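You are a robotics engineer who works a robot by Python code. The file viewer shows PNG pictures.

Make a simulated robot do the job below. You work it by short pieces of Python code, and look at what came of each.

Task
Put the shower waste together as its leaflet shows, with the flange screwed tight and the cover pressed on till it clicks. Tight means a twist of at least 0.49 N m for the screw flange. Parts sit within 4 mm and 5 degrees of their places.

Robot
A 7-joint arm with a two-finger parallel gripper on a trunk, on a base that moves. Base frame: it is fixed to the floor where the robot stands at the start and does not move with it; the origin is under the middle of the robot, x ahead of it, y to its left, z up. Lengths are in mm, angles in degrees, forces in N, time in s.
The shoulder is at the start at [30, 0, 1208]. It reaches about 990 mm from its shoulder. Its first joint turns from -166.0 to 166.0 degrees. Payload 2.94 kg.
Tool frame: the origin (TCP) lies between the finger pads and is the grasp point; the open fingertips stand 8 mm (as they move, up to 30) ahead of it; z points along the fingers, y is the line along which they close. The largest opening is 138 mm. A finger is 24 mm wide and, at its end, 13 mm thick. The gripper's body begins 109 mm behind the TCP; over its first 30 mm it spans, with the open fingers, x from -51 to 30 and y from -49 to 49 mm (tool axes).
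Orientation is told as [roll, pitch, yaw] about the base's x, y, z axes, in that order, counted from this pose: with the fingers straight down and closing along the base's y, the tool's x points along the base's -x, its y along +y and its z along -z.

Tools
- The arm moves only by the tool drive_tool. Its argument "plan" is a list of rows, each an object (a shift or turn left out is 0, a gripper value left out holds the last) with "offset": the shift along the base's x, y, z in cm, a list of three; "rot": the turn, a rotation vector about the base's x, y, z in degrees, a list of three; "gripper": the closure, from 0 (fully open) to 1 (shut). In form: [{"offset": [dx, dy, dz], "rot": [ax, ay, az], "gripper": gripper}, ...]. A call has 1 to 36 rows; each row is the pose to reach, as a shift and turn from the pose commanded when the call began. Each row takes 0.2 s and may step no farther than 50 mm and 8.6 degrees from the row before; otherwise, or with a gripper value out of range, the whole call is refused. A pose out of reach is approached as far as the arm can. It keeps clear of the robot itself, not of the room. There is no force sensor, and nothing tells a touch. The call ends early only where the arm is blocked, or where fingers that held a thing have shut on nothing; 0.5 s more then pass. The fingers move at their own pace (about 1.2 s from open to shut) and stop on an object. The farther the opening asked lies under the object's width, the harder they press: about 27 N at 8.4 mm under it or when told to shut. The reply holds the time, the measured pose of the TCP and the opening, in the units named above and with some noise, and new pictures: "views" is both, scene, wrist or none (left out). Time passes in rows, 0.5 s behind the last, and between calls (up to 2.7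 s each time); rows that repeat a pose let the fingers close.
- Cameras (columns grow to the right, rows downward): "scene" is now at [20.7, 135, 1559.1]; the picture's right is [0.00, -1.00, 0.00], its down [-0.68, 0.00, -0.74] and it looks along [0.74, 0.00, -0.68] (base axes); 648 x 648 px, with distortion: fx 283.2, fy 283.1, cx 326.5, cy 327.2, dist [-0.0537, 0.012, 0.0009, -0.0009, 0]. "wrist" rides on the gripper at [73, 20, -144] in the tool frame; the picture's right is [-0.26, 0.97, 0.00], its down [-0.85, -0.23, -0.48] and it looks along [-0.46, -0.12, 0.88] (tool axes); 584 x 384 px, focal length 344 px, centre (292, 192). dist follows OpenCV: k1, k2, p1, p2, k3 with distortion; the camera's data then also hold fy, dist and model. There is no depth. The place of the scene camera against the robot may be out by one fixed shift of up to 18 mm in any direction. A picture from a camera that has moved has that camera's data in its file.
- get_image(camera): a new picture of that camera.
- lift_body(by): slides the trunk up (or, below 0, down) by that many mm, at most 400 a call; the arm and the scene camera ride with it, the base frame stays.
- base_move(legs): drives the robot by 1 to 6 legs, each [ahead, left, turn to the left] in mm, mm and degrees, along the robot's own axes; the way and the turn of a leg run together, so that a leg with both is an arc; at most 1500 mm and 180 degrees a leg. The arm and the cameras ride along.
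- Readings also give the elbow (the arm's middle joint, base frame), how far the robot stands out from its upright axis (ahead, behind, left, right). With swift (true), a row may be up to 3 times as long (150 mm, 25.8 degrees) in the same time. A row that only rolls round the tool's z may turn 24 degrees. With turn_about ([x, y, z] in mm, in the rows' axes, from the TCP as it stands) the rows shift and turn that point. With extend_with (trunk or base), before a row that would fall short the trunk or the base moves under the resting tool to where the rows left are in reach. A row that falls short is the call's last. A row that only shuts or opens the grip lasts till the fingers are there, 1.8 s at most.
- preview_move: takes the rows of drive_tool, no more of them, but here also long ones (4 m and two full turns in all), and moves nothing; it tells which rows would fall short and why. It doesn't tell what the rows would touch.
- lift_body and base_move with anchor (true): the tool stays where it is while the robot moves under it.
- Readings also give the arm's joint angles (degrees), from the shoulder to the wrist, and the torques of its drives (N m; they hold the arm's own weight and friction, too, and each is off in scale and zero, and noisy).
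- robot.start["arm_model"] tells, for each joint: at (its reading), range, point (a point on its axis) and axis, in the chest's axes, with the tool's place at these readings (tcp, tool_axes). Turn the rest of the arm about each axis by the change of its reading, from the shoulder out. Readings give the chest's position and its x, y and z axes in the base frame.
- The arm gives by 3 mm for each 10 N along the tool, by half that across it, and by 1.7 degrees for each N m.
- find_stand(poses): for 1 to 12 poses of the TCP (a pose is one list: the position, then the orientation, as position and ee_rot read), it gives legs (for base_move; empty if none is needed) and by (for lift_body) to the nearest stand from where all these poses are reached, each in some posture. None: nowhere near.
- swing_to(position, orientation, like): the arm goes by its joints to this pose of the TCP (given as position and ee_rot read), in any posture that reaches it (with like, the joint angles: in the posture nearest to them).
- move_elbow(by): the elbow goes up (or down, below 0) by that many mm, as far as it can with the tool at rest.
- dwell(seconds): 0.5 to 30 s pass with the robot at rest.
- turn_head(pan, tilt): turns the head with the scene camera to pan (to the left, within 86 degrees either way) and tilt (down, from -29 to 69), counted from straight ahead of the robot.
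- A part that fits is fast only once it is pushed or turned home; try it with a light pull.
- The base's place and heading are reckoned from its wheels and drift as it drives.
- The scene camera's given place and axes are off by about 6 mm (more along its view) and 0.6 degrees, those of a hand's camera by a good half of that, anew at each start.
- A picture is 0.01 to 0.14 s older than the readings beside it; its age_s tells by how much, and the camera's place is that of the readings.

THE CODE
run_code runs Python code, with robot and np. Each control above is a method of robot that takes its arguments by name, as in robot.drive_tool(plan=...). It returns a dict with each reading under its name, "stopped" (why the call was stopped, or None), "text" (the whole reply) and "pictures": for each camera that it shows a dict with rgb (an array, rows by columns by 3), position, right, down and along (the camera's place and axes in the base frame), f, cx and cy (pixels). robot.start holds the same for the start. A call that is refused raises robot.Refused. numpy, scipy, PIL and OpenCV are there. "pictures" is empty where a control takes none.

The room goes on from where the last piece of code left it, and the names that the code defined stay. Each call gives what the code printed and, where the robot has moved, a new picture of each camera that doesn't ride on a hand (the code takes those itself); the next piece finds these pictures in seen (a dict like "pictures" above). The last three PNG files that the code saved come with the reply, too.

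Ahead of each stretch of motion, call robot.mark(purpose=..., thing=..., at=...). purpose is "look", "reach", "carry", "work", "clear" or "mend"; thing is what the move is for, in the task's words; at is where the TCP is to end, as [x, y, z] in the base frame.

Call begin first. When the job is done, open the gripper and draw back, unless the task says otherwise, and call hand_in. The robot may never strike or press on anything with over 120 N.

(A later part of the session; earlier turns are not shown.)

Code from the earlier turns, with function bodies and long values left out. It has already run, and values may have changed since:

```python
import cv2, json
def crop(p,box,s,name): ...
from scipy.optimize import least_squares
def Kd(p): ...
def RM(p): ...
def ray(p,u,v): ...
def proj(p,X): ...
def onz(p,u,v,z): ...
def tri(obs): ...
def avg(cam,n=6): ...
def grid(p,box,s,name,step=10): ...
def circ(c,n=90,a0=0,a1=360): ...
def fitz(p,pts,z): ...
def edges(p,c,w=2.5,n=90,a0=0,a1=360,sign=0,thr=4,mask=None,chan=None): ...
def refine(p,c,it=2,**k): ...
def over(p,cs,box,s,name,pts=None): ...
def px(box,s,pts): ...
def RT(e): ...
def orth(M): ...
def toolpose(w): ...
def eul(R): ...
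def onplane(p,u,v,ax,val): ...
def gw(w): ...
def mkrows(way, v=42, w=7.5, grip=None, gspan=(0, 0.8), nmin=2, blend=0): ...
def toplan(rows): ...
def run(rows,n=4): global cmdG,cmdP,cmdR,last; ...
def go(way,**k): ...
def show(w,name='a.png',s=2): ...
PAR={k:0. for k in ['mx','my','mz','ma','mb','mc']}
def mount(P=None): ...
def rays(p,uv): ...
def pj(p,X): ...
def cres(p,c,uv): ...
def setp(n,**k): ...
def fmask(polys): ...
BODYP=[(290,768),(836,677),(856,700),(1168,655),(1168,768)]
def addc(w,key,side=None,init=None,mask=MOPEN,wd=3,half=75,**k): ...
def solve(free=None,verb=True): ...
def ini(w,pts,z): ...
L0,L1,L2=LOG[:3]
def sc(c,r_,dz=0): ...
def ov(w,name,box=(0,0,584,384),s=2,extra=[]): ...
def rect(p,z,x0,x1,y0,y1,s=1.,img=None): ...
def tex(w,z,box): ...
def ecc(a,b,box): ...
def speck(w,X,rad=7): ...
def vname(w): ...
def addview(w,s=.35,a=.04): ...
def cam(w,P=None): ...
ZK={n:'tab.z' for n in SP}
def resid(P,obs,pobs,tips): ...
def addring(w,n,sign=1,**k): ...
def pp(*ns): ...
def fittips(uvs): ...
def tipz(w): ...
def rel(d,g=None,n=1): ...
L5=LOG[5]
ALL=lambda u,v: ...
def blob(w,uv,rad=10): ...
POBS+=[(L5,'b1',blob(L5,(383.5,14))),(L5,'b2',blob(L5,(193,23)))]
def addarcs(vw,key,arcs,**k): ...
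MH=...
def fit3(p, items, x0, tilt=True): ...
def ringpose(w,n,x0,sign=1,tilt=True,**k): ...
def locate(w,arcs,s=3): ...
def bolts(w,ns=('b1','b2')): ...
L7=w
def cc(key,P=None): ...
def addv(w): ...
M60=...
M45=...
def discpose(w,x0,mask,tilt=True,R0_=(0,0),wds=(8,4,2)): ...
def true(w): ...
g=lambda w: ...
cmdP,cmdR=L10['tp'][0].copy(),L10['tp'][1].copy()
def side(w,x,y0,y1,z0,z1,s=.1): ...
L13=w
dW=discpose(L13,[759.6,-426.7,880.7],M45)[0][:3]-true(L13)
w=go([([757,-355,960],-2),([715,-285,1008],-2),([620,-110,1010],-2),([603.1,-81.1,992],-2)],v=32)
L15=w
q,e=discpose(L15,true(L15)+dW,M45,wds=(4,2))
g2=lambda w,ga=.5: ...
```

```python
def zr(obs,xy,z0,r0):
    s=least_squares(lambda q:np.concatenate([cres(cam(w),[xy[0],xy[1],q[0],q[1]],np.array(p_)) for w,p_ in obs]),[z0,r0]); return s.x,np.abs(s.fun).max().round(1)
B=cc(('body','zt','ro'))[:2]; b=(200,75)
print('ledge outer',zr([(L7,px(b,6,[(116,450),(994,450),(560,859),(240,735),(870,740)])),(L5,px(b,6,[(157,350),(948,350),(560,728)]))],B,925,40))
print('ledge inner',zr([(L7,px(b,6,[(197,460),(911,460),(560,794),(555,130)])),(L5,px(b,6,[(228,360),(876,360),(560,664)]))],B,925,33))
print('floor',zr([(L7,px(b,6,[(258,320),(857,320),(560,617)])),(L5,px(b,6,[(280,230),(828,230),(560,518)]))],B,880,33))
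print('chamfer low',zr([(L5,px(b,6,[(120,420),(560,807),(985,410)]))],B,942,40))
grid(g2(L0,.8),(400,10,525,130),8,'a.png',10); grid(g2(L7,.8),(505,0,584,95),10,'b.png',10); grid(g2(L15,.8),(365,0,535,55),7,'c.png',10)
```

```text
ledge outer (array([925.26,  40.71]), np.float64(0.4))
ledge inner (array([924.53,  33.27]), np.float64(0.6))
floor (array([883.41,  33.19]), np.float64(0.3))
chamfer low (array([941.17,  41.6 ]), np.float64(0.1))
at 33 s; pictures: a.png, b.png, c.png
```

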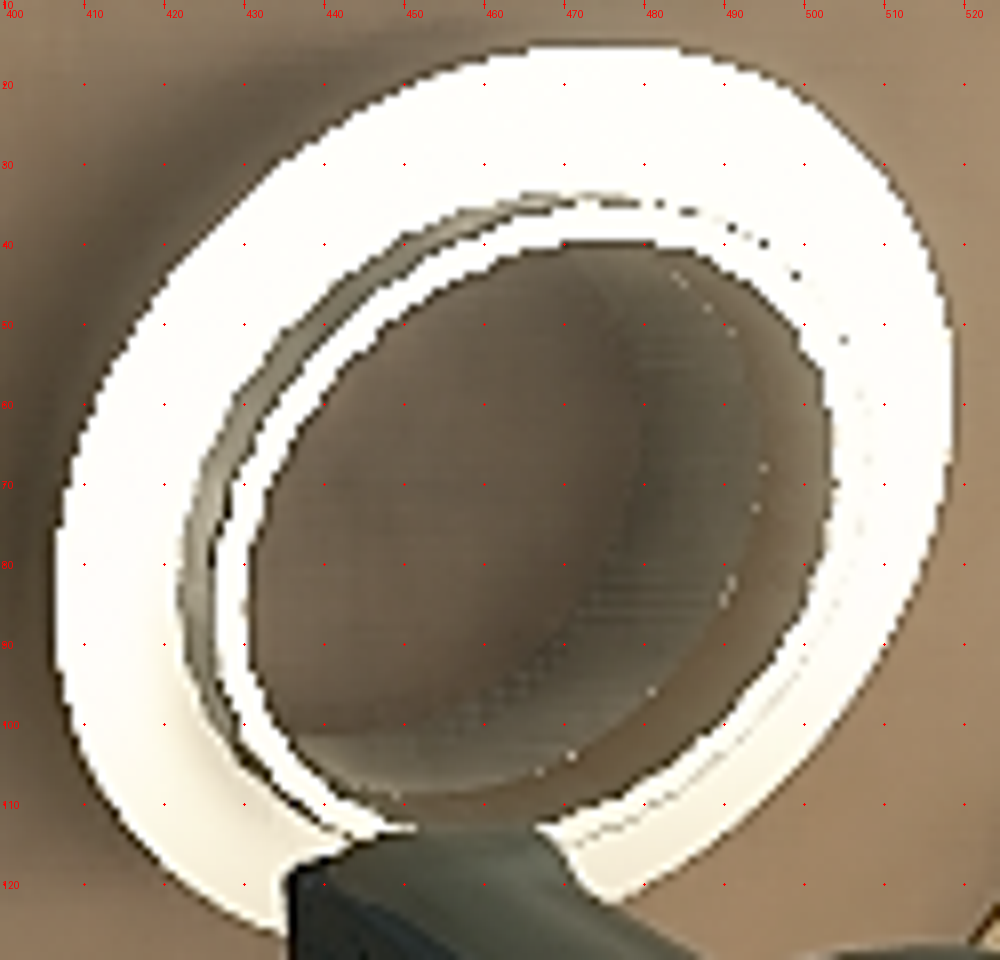

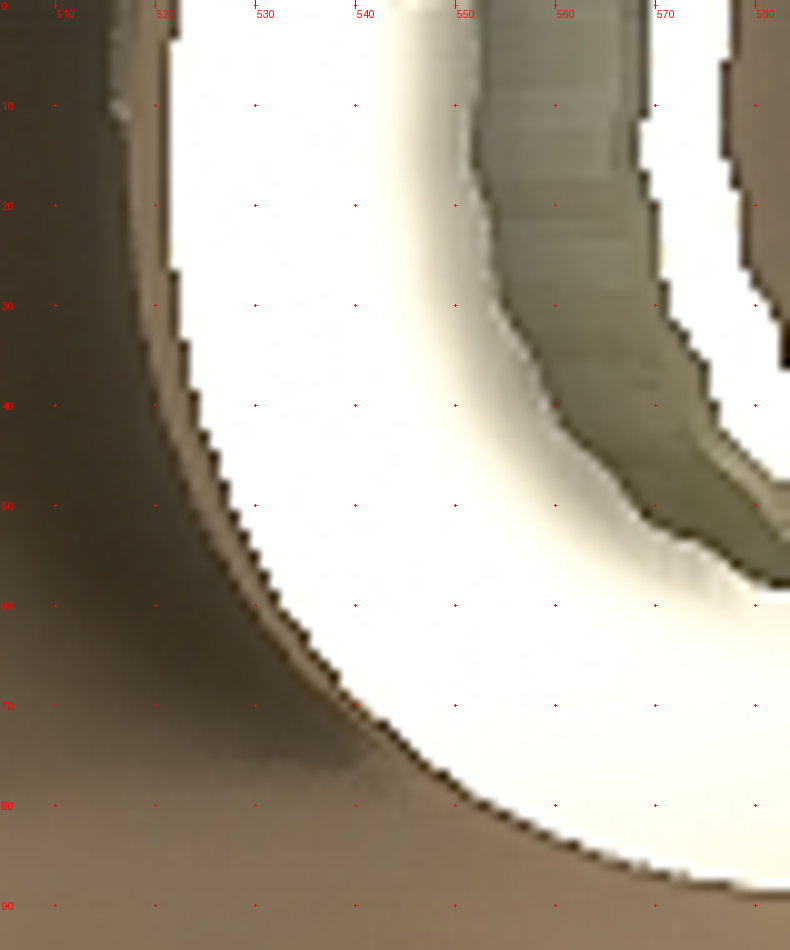

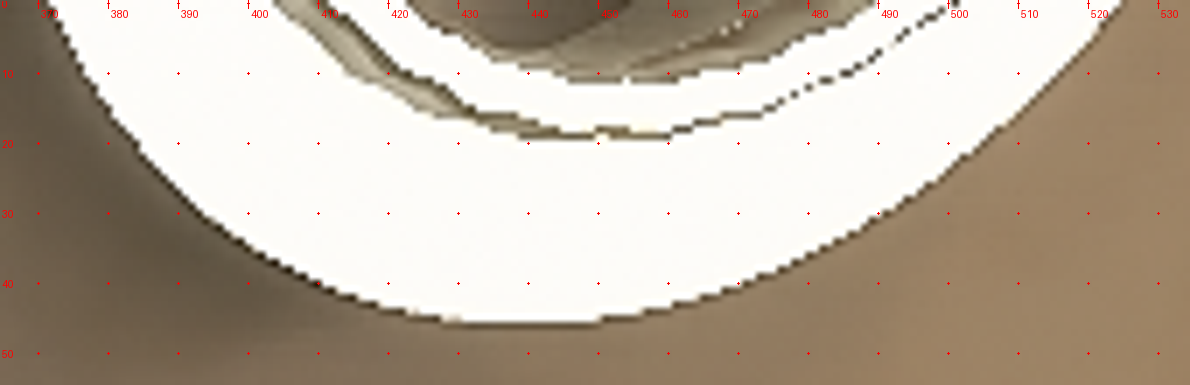

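```python
w=go([(cmdP+[-.5,.3,-24.6],-2)],v=9); L16=w
bolts(w,('b1',)); locate(w,[(('fl','zt','ro'),[(-150,100,dict(sign=-1,mask=M45))]),(('yel','zt','ro'),[(0,360,dict(sign=-1,mask=M45))])])
q,e=discpose(w,true(w)+dW,M45,wds=(4,2)); print(q,e,true(w)); show(w)
```

```text
# 16 rows 5 stopped None cmd [602.6 -80.8 967.4] [ 0.  0. -2.] 
  is [601.4  -81.02 969.75] [-0.14  0.14 -2.28] read [601.0, -82.1, 969.6] w 44.0 
  q [-15.9, 24.1, -22.0, 127.3, 16.8, 31.4, -16.6] tq [-1.68, -10.24, -0.86, -5.05, 0.28, -0.12, 0.05] chest [198.0, -57.6, 1207.0]
b1 [-0.35 -2.52]
v16.x=1.41; v16.y=-0.21; v16.z=-0.44; v16.a=-0.01; v16.b=-0.01; v16.c=0.04
[ 600.12 -143.65  956.62   -0.16    0.2 ] 0.25 [602.82 -81.23 969.31]
at 34 s; pictures: scene, a.png
```

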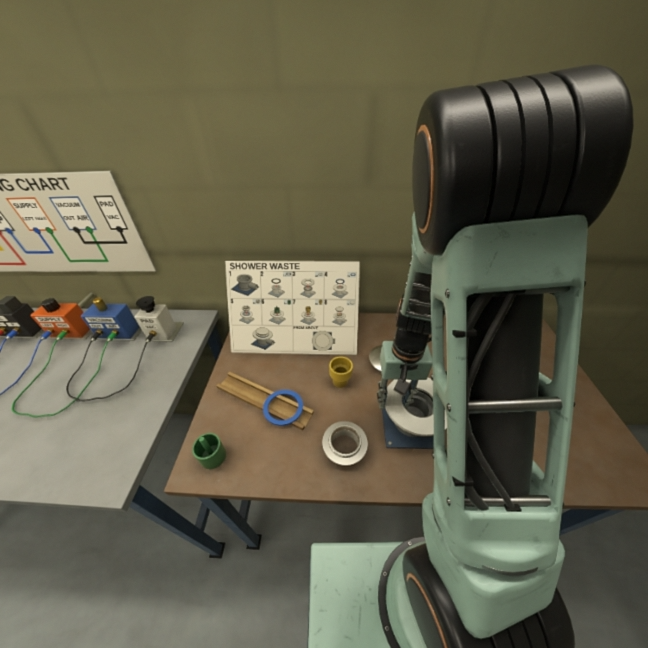

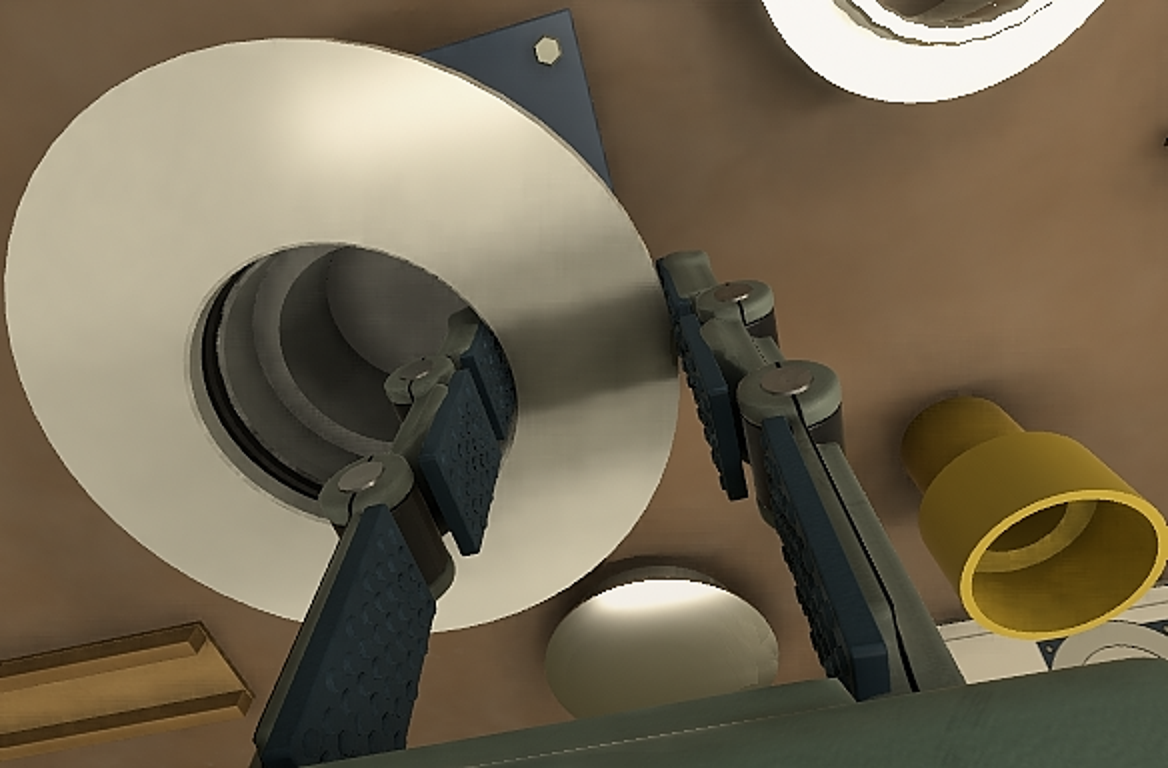

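```python
robot.mark(purpose='clear',thing='white tray disc',at=list(cmdP+[0,0,40]))
w=run(rel([0,0,0],gw(58),1)); L17=w
bolts(w,('b1',)); locate(w,[(('fl','zt','ro'),[(-150,100,dict(sign=-1,mask=M60))]),(('yel','zt','ro'),[(0,360,dict(sign=-1,mask=M60))])])
q,e=discpose(w,[600.3,-143.6,955.5],M60,wds=(4,2)); print(q,e,true(w)); show(w)
over(dict(cam(w),rgb=g2(w)),[cc(('rb','zt','ri')),cc(('body','zt','ri'))],(85,110,270,270),6,'c.png')
```

```text
# 17 rows 1 stopped None cmd [602.6 -80.8 967.4] [ 0.  0. -2.] 
  is [600.96 -81.15 967.84] [-0.24  0.17 -2.2 ] read [601.7, -81.7, 967.5] w 58.5 
  q [-15.9, 24.3, -21.8, 127.3, 16.9, 31.2, -16.7] tq [-0.09, -11.07, -1.4, -4.69, 0.02, 0.0, -0.05] chest [198.1, -57.5, 1206.9]
b1 [-3.26 -2.41]
v17.x=1.79; v17.y=1.55; v17.z=0.16; v17.a=0.00; v17.b=-0.02; v17.c=0.01
[ 600.08 -143.16  956.83   -0.31    0.35] 0.25 [602.75 -79.6  968.01]
at 34 s; pictures: scene, a.png, c.png
```

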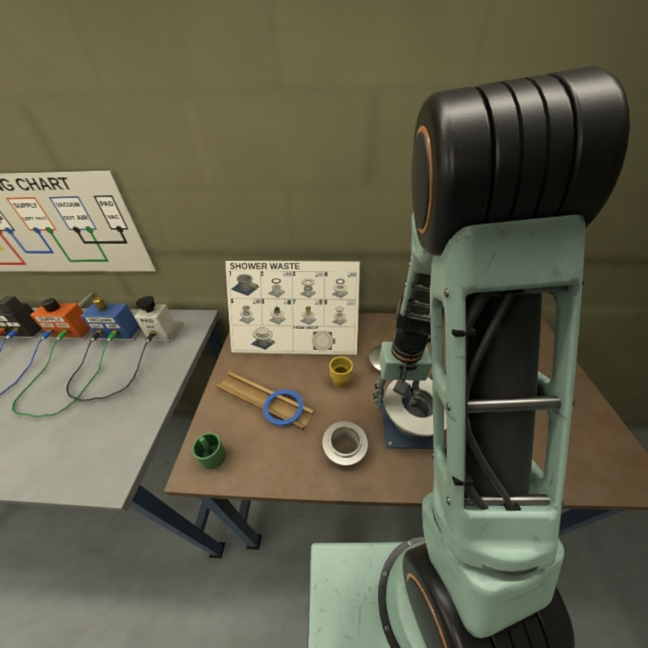

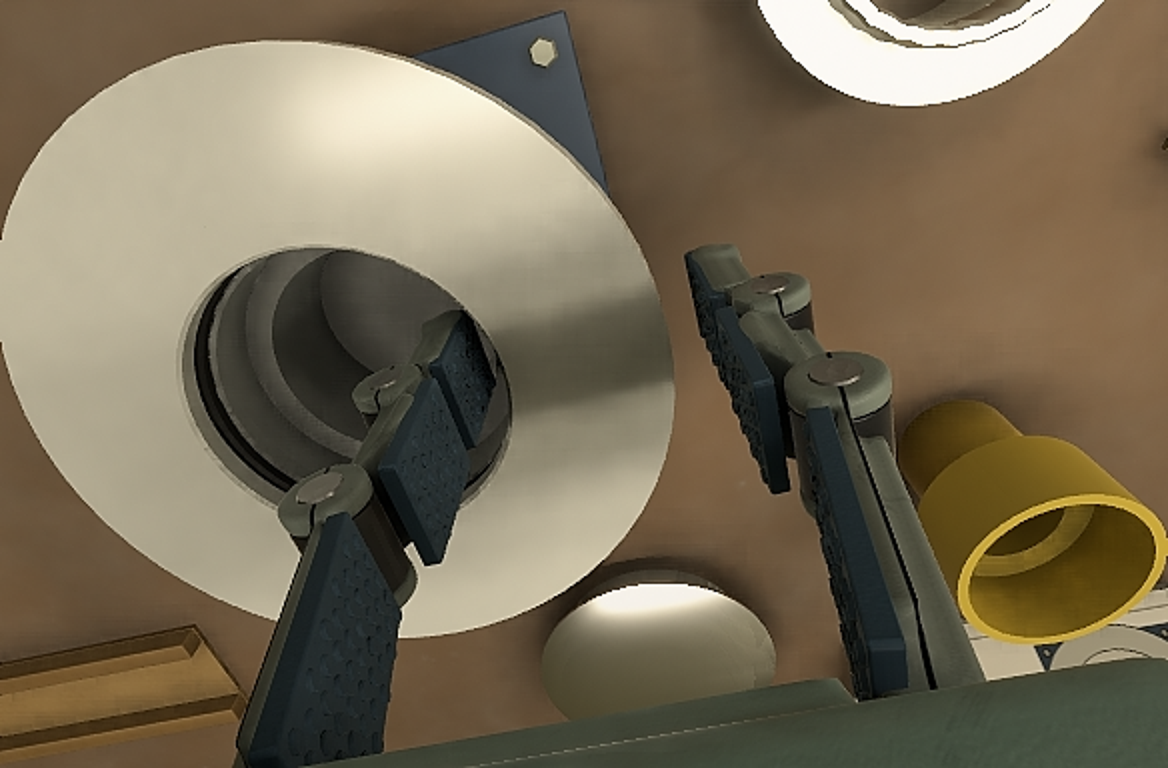

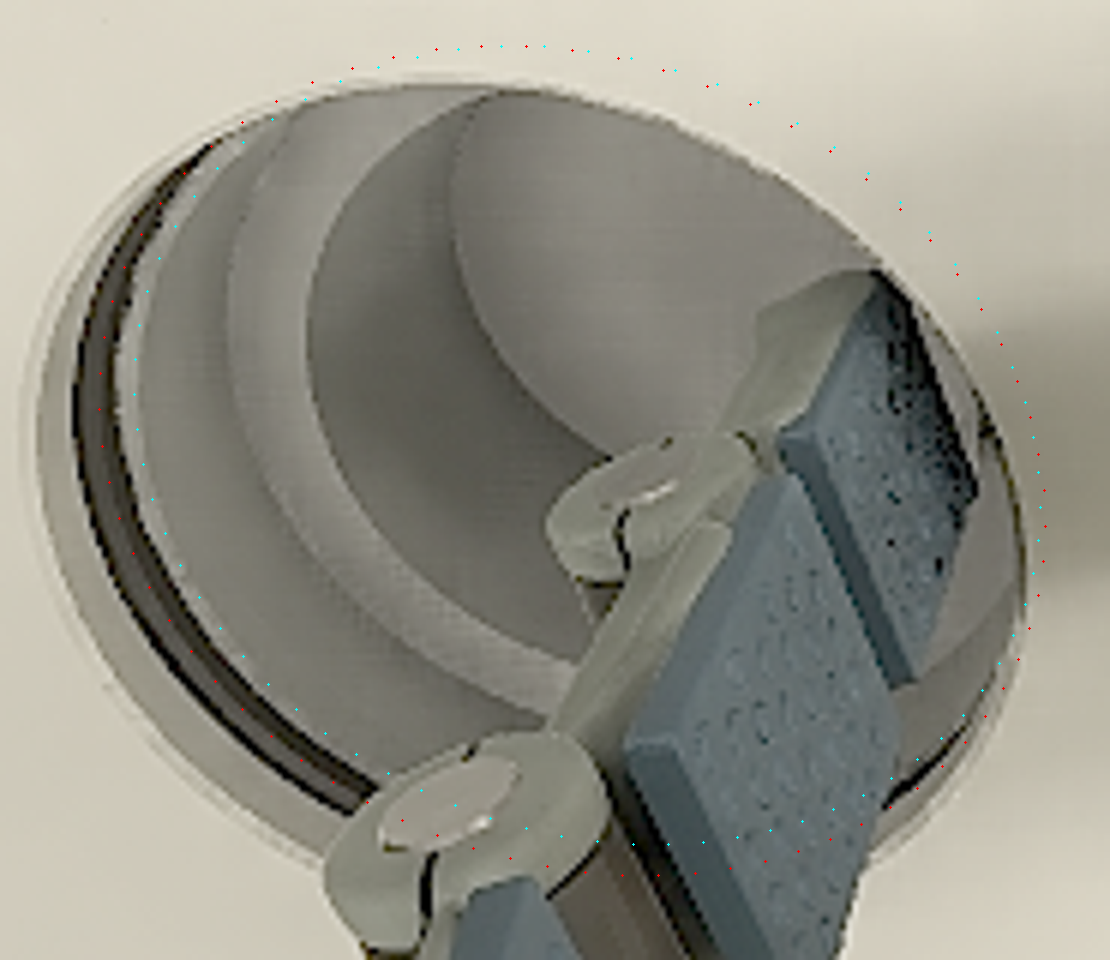

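```python
pp('blue'); c=cc(('blue','zb','ro'))
robot.mark(purpose='reach',thing='blue washer ring',at=[c[0],c[1],890])
p=cmdP.copy()
w=go([(p+[0,0,36],-2),([612,30,1005],14),([638,190,940],42),([c[0],c[1],890],45)],v=40,grip=gw(121),gspan=(.25,.8)); L18=w; addv(w); show(w)
print(ringpose(w,'blue',[c[0],c[1],875],mask=MH,tilt=False,chan=[1,0,0],thr=15))
```

```text
blue.x=641.39; blue.y=206.67; blue.zt=874.96; blue.ro=55.70; blue.ri=41.87; blue.zb=871.89
# 18 rows 12 stopped None cmd [641.39 206.67 890.  ] [ 0.  0. 45.] 
  is [641.3  209.27 889.54] [ 0.08 -0.07 44.82] read [640.3, 207.5, 889.0] w 121.7 
  q [-37.4, 44.6, -6.1, 103.7, 8.3, 32.1, -18.8] tq [0.11, -17.12, -0.83, -4.66, 0.02, -0.05, -0.04] chest [198.1, -57.4, 1206.8]
(array([640.83, 207.94, 875.22,   0.  ,  -0.  ]), 0.46)
at 37 s; pictures: scene, a.png
```

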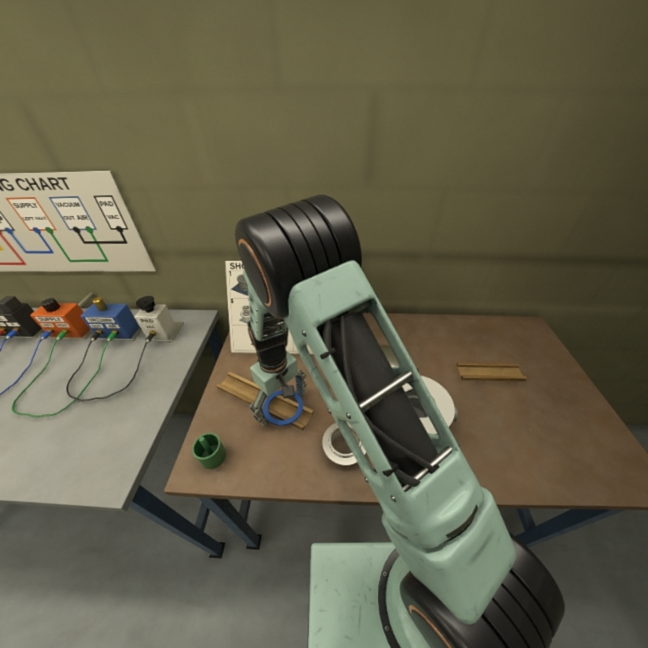

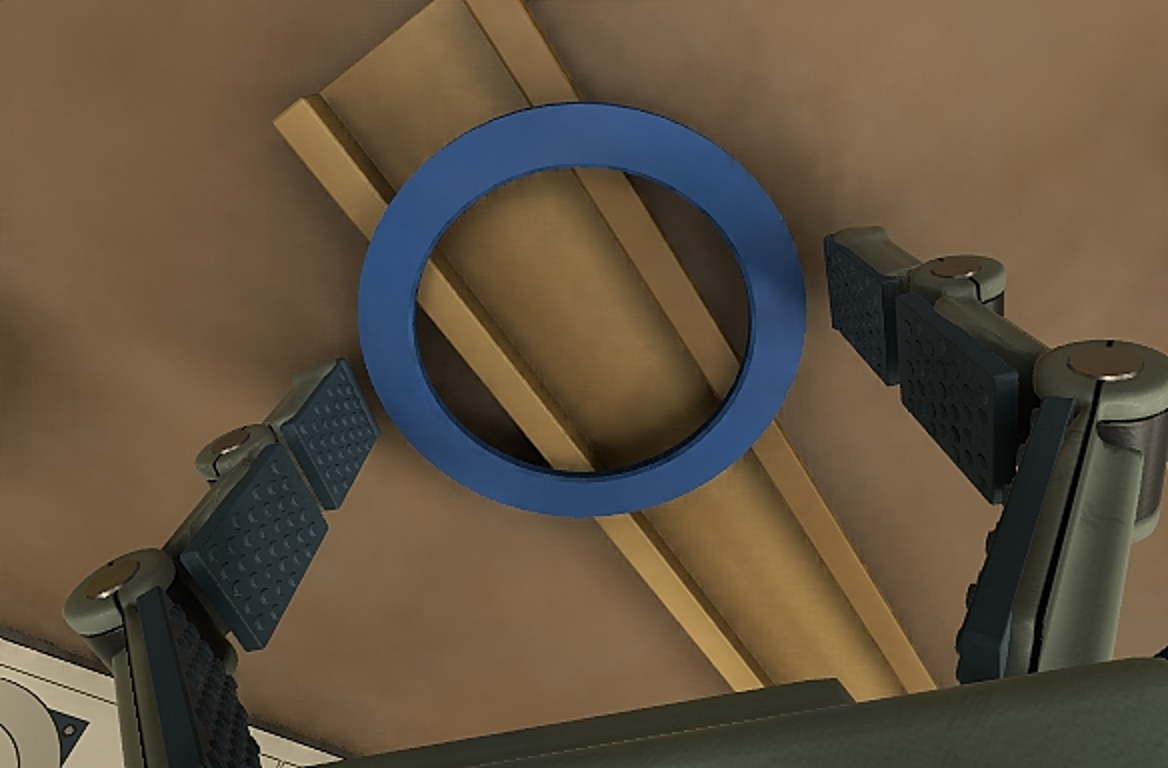

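```python
w=run(rel([-.3,-.9,0],gw(104),2))
assert 107<w['width']<112.5
robot.mark(purpose='carry',thing='blue washer ring',at=[600.4,-142.5,977])
p=cmdP.copy()
w=go([(p+[0,0,25],45),([630,120,1005],60),([605,-95,1022],85),([600.4,-142.3,997],90)],v=38); L20=w; addv(w); show(w)
```

```text
# 19 rows 2 stopped None cmd [641.09 205.77 890.  ] [ 0.  0. 45.] 
  is [641.49 209.17 890.58] [ 0.11 -0.11 45.32] read [639.3, 205.6, 892.0] w 109.2 
  q [-37.1, 44.3, -5.9, 104.0, 8.1, 32.0, -19.3] tq [-0.56, -16.4, -1.22, -5.01, -0.07, 0.04, 0.0] chest [198.2, -57.4, 1206.8]
# 20 rows 14 stopped None cmd [ 600.4 -142.3  997. ] [ 0.  0. 90.] 
  is [ 600.37 -140.34  997.02] [ 0.01 -0.04 89.8 ] read [598.3, -144.0, 997.6] w 109.2 
  q [7.8, 19.6, -5.8, 125.3, 3.4, 35.2, -105.9] tq [-0.96, -11.8, -0.88, -5.02, -0.15, -0.07, 0.03] chest [198.2, -57.4, 1207.1]
at 42 s; pictures: scene, a.png
```

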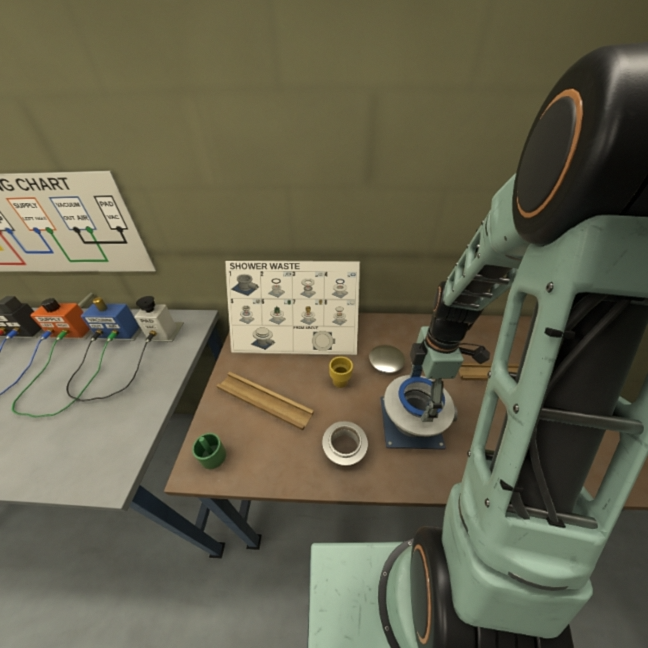

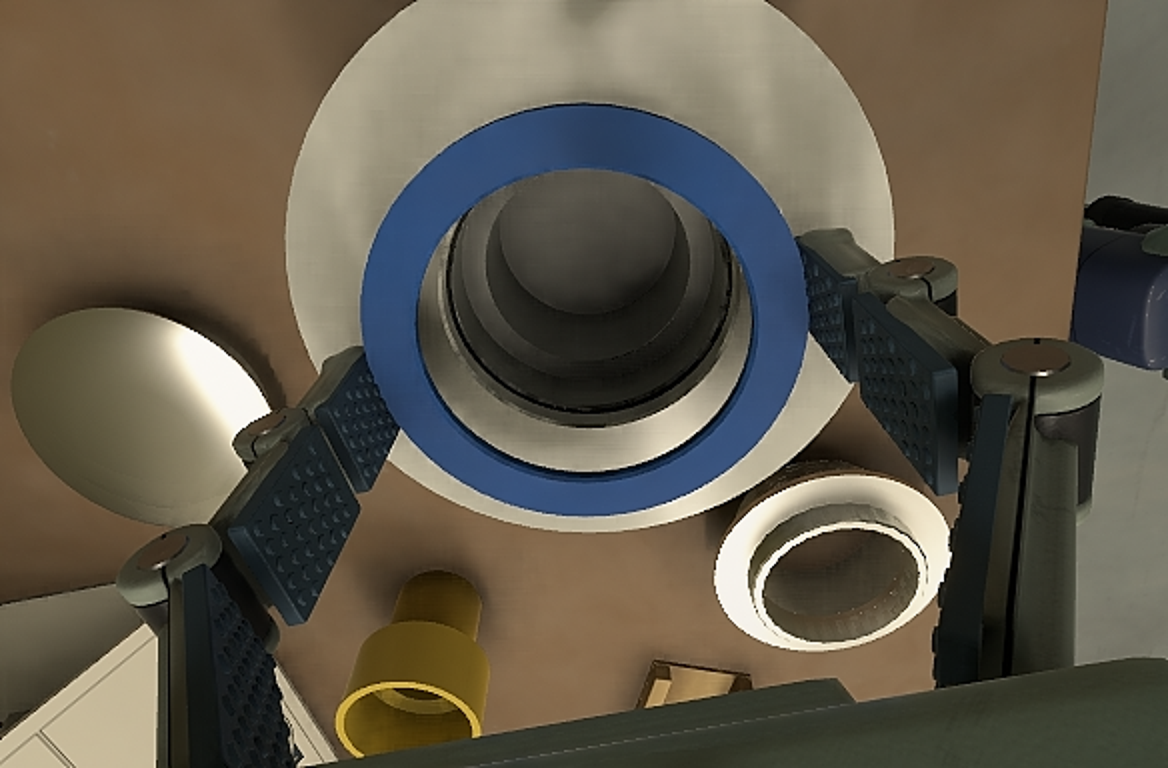

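```python
MB=fmask([[(115,570),(205,520),(245,465),(230,430),(300,400),(328,355),(365,345),(402,430),(362,510),(305,628),(280,630),(305,768),(155,768),(155,615),(115,610)],[(793,236),(850,226),(876,256),(960,260),(965,330),(1108,345),(1100,520),(1080,530),(1080,680),(930,690),(935,590),(945,500),(805,330)],BODYP])
def notblue(w,base):
    a=w['rgb'].astype(int); m=(a[...,2]>a[...,0]+15).astype(np.uint8); m=cv2.dilate(m,np.ones((11,11),np.uint8)); return lambda u,v: base(u,v) and not m[int(v),int(u)]
setp('wd',x=600.1,y=-143.2,zt=956.5); ZK['wd.ro']='white.ro'; setp('body',zl=924.8,zf=883.4,rl=33.2)
m=notblue(L20,MB)
addc(L17,('wd','zt','ro'),'far',half=120,mask=M60,sign=-1)
for w_ in(L5,L7):
    addc(w_,('body','zl','rl'),'far',half=60,mask=MH,sign=1,wd=2); addc(w_,('body','zf','rl'),'far',half=40,mask=MH,sign=-1,wd=2)
for wd in(7,2):
    addc(L20,('wd','zt','ro'),mask=m,sign=-1,wd=wd); addc(L20,('fl','zt','ro'),mask=m,sign=-1,wd=wd);addc(L20,('yel','zt','ro'),mask=m,sign=-1,wd=min(wd,3))
    addc(L20,('body','zf','rl'),'far',half=60,mask=m,sign=-1,wd=wd)
    solve(verb=False)
pp('mx','my','mz','ma','mb','mc','body','rb','wd','tab','fl','yel','v20','v17')
print(ringpose(L20,'blue',true(L20)-[0,0,15],mask=MB,chan=[1,0,0],thr=15),ringpose(L20,'blue',true(L20)-[0,0,15],mask=MB,tilt=False,chan=[1,0,0],thr=15),true(L20))
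ov(L20,'a.png'); grid(g2(L20,.8),(345,220,485,335),8,'b.png',10)
```

```text
mx=-3.50; my=-1.62; mz=1.10; ma=0.02; mb=0.37; mc=-0.25; body.x=600.28; body.y=-141.92; body.zt=943.14; body.ro=57.85; body.ri=41.20; fl.x=529.81; fl.y=41.26; fl.zt=894.63; fl.ro=55.10; yel.x=735.05; yel.y=44.11; yel.zt=938.41; yel.ro=32.96; yel.ri=29.00; tab.z=858.05; fl.bias=0.05; rb.x=600.14; rb.y=-141.98; v17.x=1.59; v17.y=1.72; v17.z=0.09; v17.a=0.02; v17.b=-0.02; v17.c=-0.01; v20.x=0.56; v20.y=-1.37; v20.z=0.57; v20.a=0.01; v20.b=-0.00; v20.c=0.00; wd.x=599.50; wd.y=-143.31; wd.zt=956.96; body.zl=925.98; body.zf=884.52; body.rl=32.63
(array([ 601.11, -142.73,  983.16,    0.33,    0.48]), 0.47) (array([ 600.86, -142.7 ,  983.35,    0.  ,    0.  ]), 0.49) [ 600.93 -141.71  997.59]
at 42 s; pictures: a.png, b.png
```

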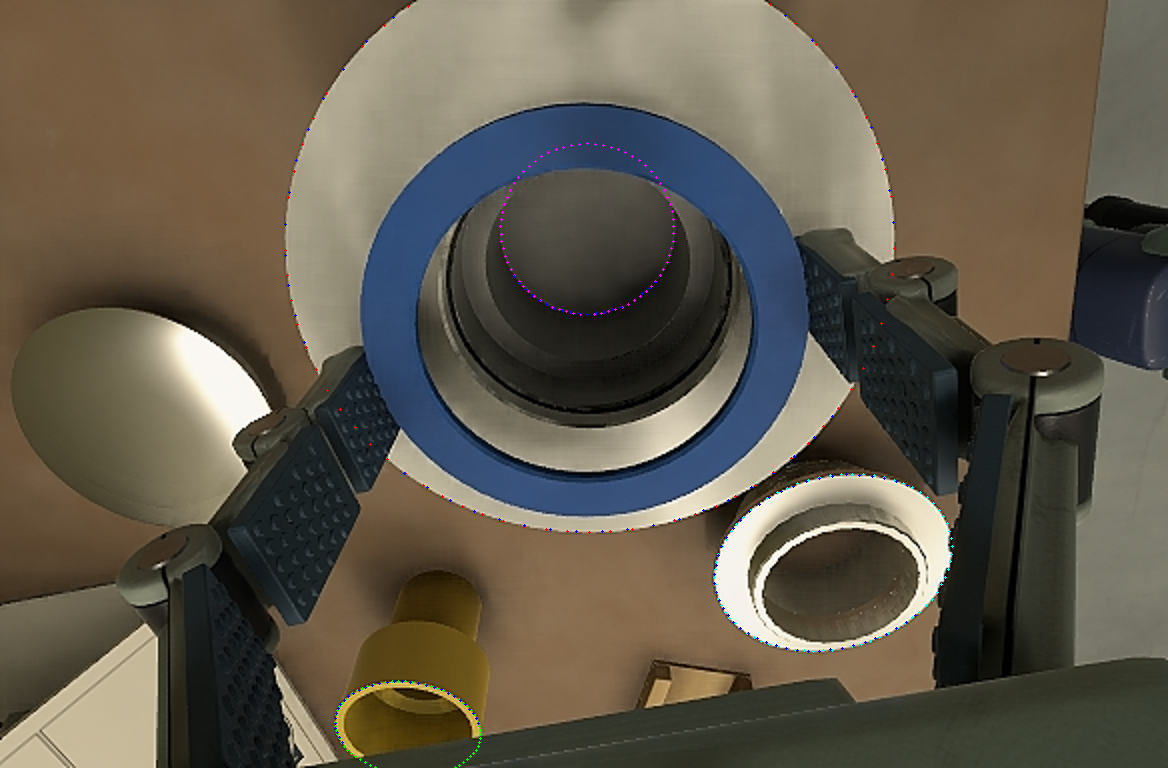

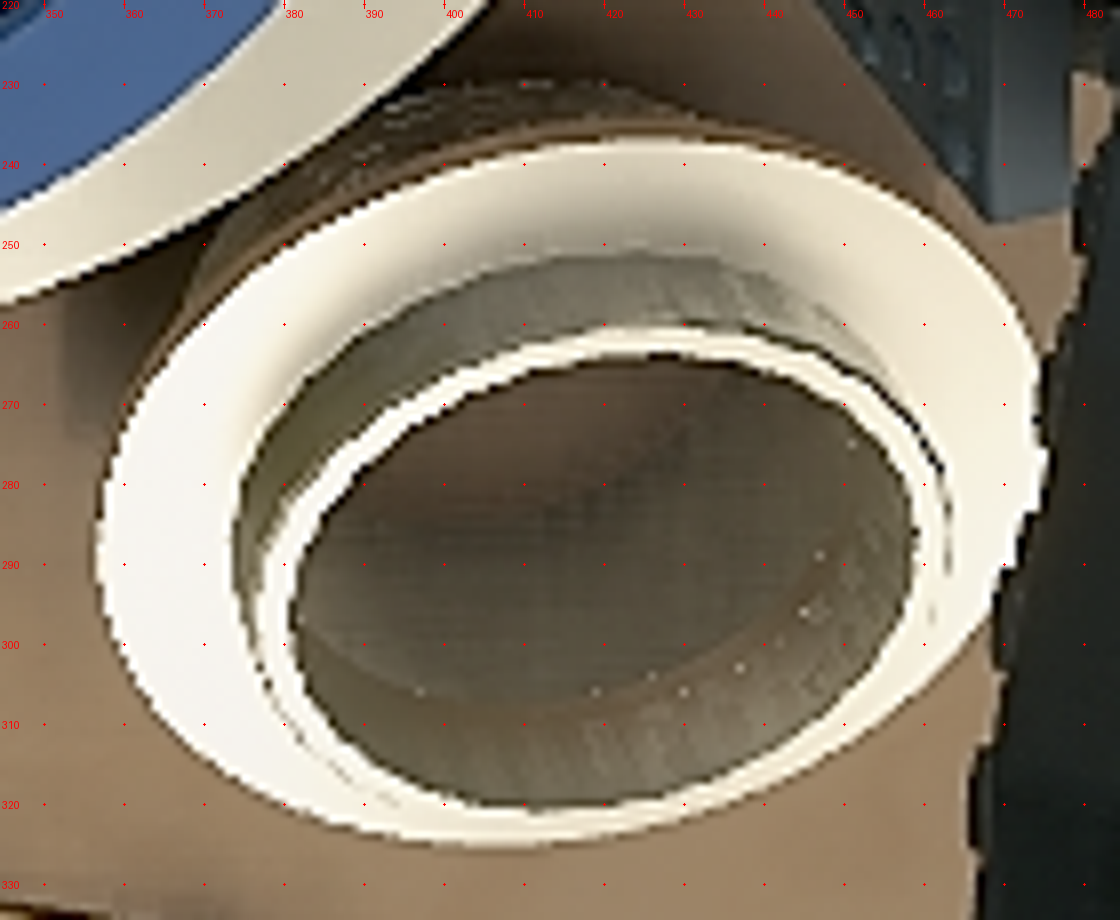

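```python
w=go([(cmdP+[-.6,.3,-20.2],90)],v=9); L21=w; cam(w)
print(ringpose(w,'blue',true(w)-[0,0,14.5],mask=MB,tilt=False,chan=[1,0,0],thr=15))
def outer(w,c,mask,wds=(6,2),**k):
    p=cam(w); c=np.array(c,float)
    for wd in wds:
        e=edges(p,c,w=wd,mask=mask,**k); q,er=fit3(p,[(0,c[3],e)],c[:3],False); c[:3]=q[:3]
    return c,er,len(e)
o=outer(w,cc(('wd','zt','ro')),notblue(w,MB),sign=-1); print(o)
q=ringpose(w,'blue',true(w)-[0,0,14.5],mask=MB,tilt=False,chan=[1,0,0],thr=15)[0]; d=q[:2]-o[0][:2]; print(d)
if np.linalg.norm(d-[.5,.9])<.8:
    robot.mark(purpose='clear',thing='blue washer ring',at=list(cmdP+[0,0,30]))
    w=run(rel([0,0,0],gw(120),1)); cam(w)
    print(ringpose(w,'blue',q[:3]-[0,0,3],mask=MH,tilt=False,chan=[1,0,0],thr=15),outer(w,cc(('wd','zt','ro')),notblue(w,MH),sign=-1))
show(w)
```

```text
# 21 rows 4 stopped None cmd [ 599.8 -142.   976.8] [ 0.  0. 90.] 
  is [ 599.79 -139.99  978.75] [ 0.    0.09 89.72] read [599.2, -142.3, 978.7] w 109.2 
  q [8.0, 22.0, -5.3, 126.0, 3.7, 32.1, -105.9] tq [-0.32, -11.49, -0.61, -4.39, -0.08, -0.01, 0.01] chest [198.2, -57.4, 1207.1]
(array([ 599.81, -141.04,  964.2 ,    0.  ,    0.  ]), 0.54)
(array([ 598.63, -142.5 ,  957.  ,   84.72]), 0.14, 57)
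[1.18 1.46]
at 43 s; pictures: scene, a.png
```

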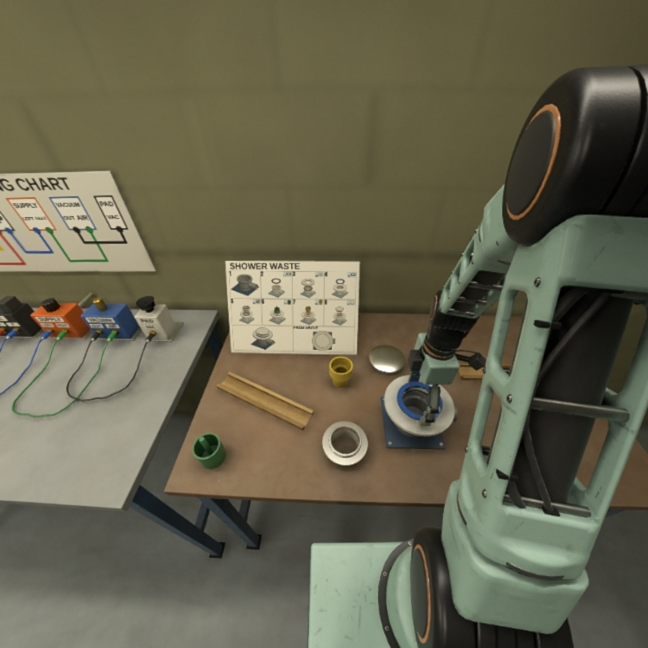

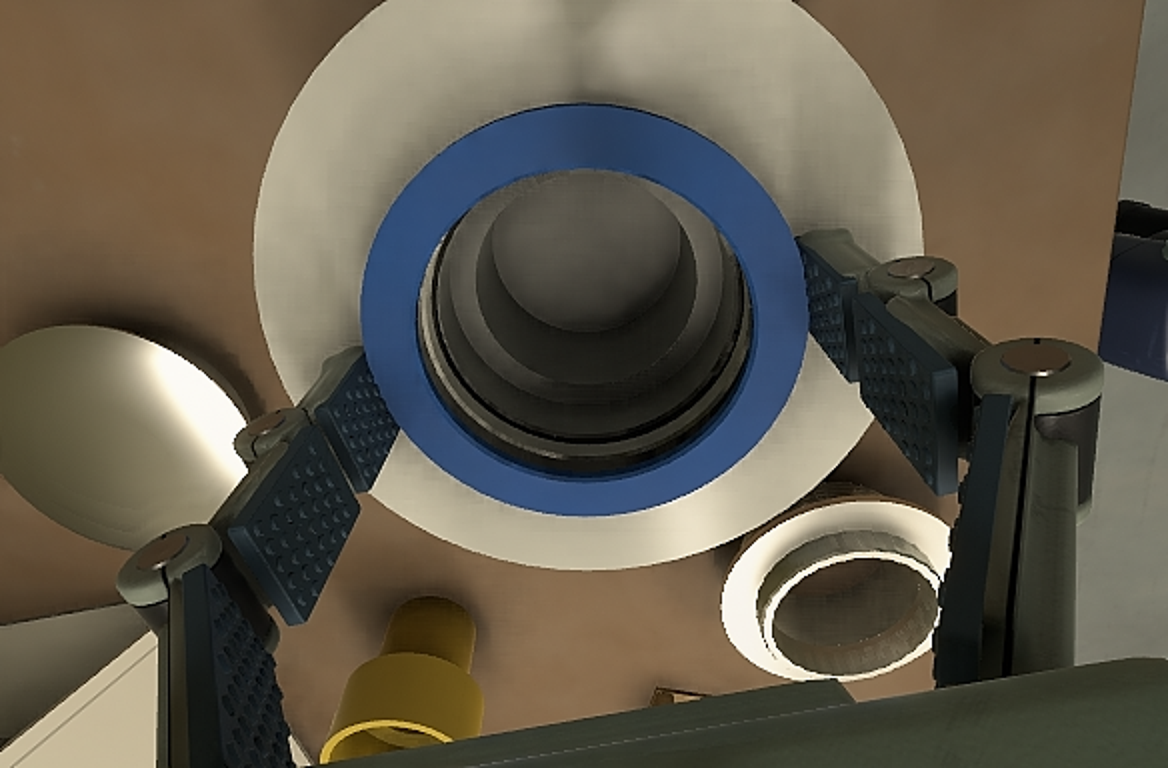

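```python
robot.mark(purpose='clear',thing='blue washer ring',at=list(cmdP+[0,0,30]))
w=run(rel([0,0,0],gw(120),1)); L22=w; cam(w)
print(ringpose(w,'blue',q[:3]-[0,0,4],mask=MH,tilt=False,chan=[1,0,0],thr=15),outer(w,cc(('wd','zt','ro')),notblue(w,MH),sign=-1))
show(w)
F=cc(('fl','zt','ro'))[:2]; b=(345,220)
print('collar top in',zr([(L20,px(b,8,[(293,610),(650,355),(917,520),(540,808),(450,405),(800,705)])),(L0,px((400,10),8,[(248,610),(610,241),(833,470),(400,335),(720,710)]))],F,908,35))
print('collar top out',zr([(L20,px(b,8,[(262,620),(650,323),(946,500),(430,385)])),(L0,px((400,10),8,[(214,610),(610,205),(868,470),(380,305),(740,735)]))],F,908,38))
print('collar foot',zr([(L20,px(b,8,[(232,550),(620,252),(400,317),(800,300)])),(L0,px((400,10),8,[(178,590),(560,193),(330,300)]))],F,895,39))
print('inner step',zr([(L20,px(b,8,[(420,692),(540,705),(740,640),(820,555)])),(L0,px((400,10),8,[(395,795),(571,755),(730,585),(764,467),(731,331)]))],F,895,34))
print('spigot',zr([(L20,px(b,8,[(540,80),(400,105),(690,113),(192,280)]))],F,860,40))
print('bottom in',zr([(L0,px((400,10),8,[(330,735),(520,665),(635,440),(590,270)]))],F,858,33))
```

```text
# 22 rows 1 stopped None cmd [ 599.8 -142.   976.8] [ 0.  0. 90.] 
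  is [ 598.97 -140.64  978.2 ] [ 0.06 -0.03 90.1 ] read [599.2, -141.9, 977.8] w 119.7 
  q [8.1, 22.2, -5.2, 126.0, 3.7, 32.0, -106.2] tq [-0.47, -11.78, -0.64, -4.9, -0.08, 0.02, 0.01] chest [198.1, -57.4, 1207.0]
(array([ 598.98, -141.74,  960.44,    0.  ,   -0.  ]), 0.53) (array([ 598.04, -143.1 ,  957.7 ,   84.72]), 0.14, 58)
collar top in (array([906.06,  34.57]), np.float64(1.8))
collar top out (array([906.53,  38.71]), np.float64(1.0))
collar foot (array([895.04,  39.24]), np.float64(0.9))
inner step (array([891.02,  34.45]), np.float64(0.4))
spigot (array([862.44,  40.45]), np.float64(0.1))
bottom in (array([855.67,  35.46]), np.float64(0.5))
at 44 s; pictures: scene, a.png
```

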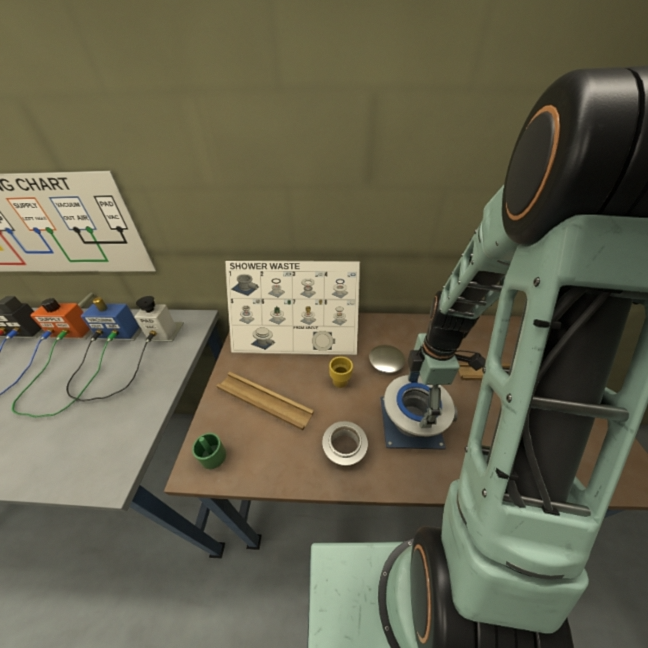

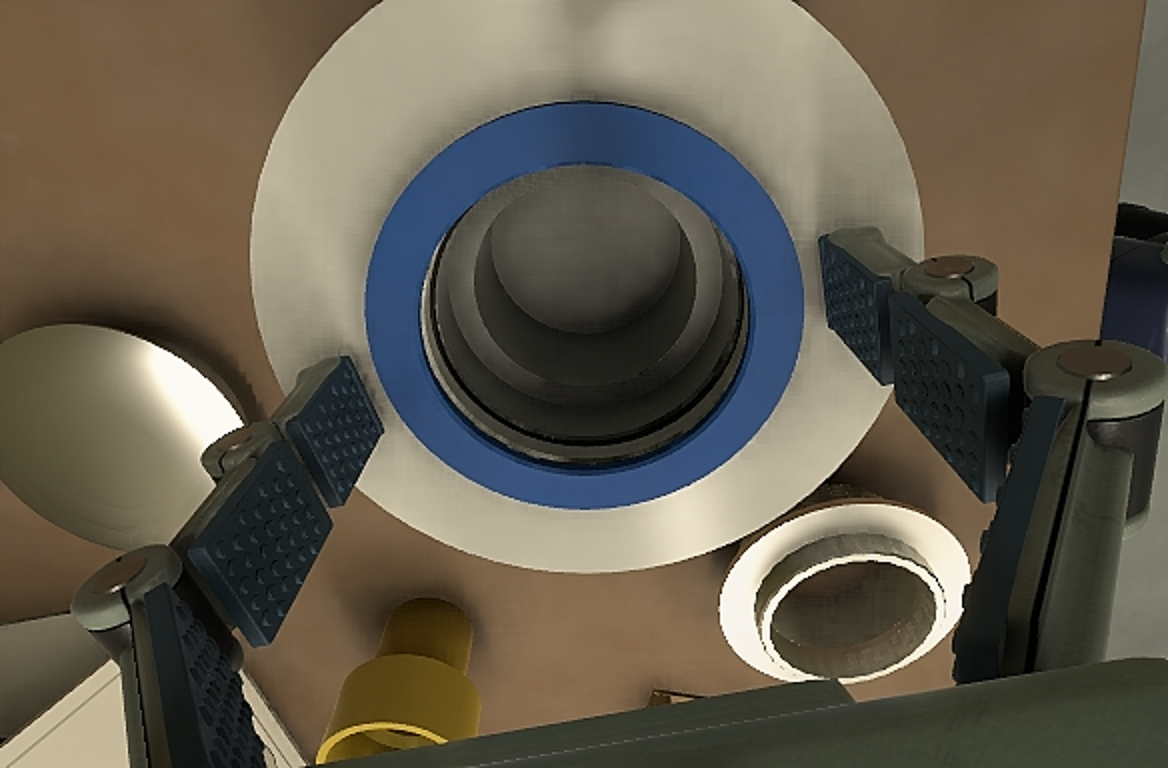

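```python
robot.mark(purpose='reach',thing='screw flange',at=[F[0],F[1],922.5])
p=cmdP.copy()
w=go([(p+[-1,3,28],93),([560,-35,1012],118),([531,38,965],138),([F[0],F[1]-.5,922.3],140)],v=36,grip=gw(92),gspan=(.2,.7)); L23=w; addv(w); show(w)
```

```text
# 23 rows 11 stopped None cmd [529.81  40.76 922.3 ] [  0.   0. 140.] 
  is [527.55  41.61 922.45] [  0.25   0.03 139.75] read [528.7, 40.3, 922.5] w 92.0 
  q [-12.9, 25.2, 5.7, 138.1, -8.6, 17.2, -113.5] tq [-0.52, -10.7, -0.2, -2.92, -0.13, -0.06, 0.03] chest [198.2, -57.4, 1207.3]
at 46 s; pictures: scene, a.png
```

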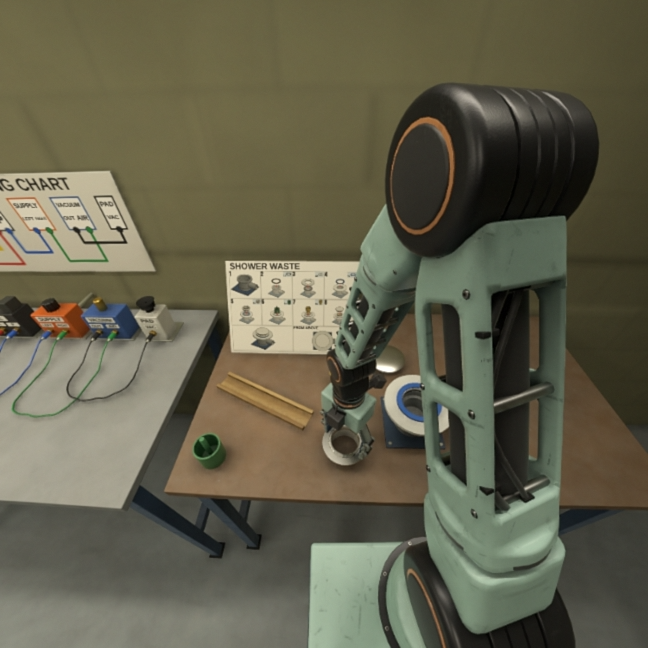

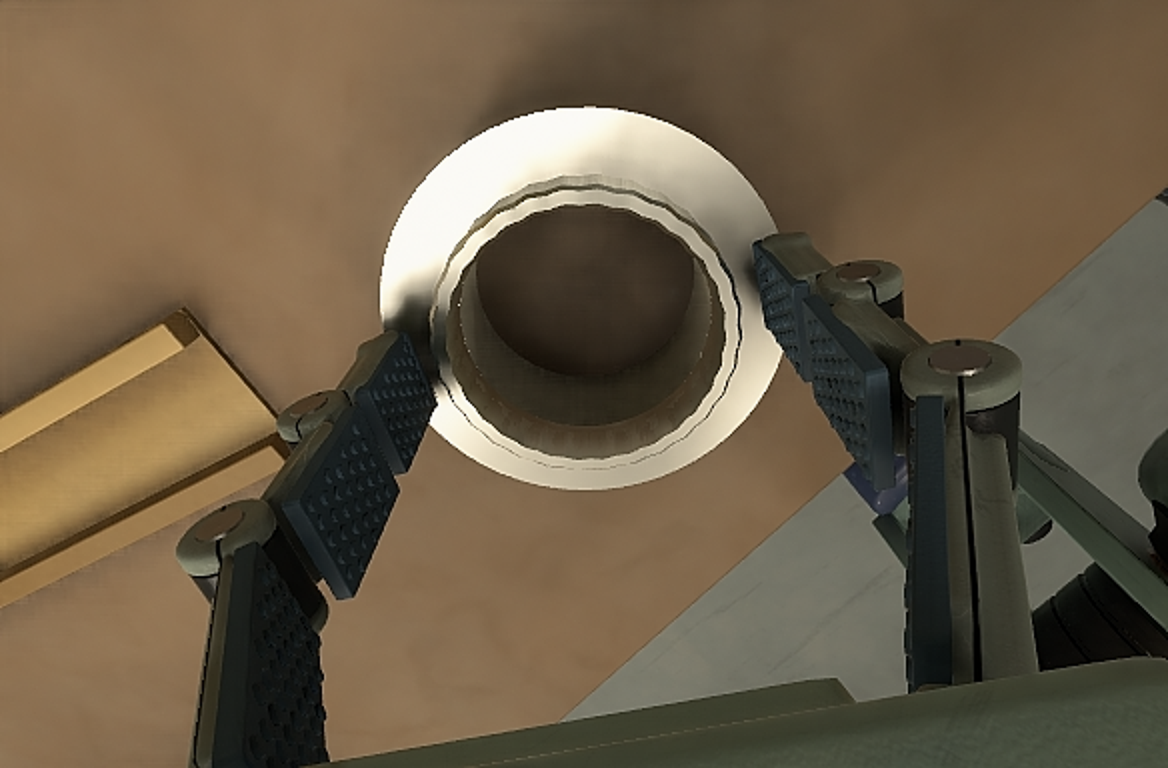

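```python
M90=fmask([[(172,550),(200,508),(262,495),(288,450),(274,420),(335,385),(360,342),(405,328),(440,400),(402,490),(358,600),(330,620),(330,768),(188,768),(205,610)],[(750,242),(808,228),(830,262),(905,268),(910,335),(1025,350),(1025,440),(1040,680),(900,690),(900,500),(870,492),(760,330)],BODYP])
o=outer(L23,cc(('fl','zt','ro')),M90,sign=-1); print(o,o[0][:3]-true(L23))
p=cam(L23); print('collar in',zr([(L23,edges(p,[*o[0][:2],906.3,34.6],w=3,sign=1,mask=M90))],o[0][:2],906,34.6))
grid(g2(L23,.9),(180,45,410,255),5,'b.png',10)
```

```text
(array([527.14,  42.18, 893.57,  55.1 ]), 0.12, 68) [ -0.41   0.57 -28.88]
collar in (array([905.64,  35.39]), np.float64(3.9))
at 46 s; pictures: b.png
```

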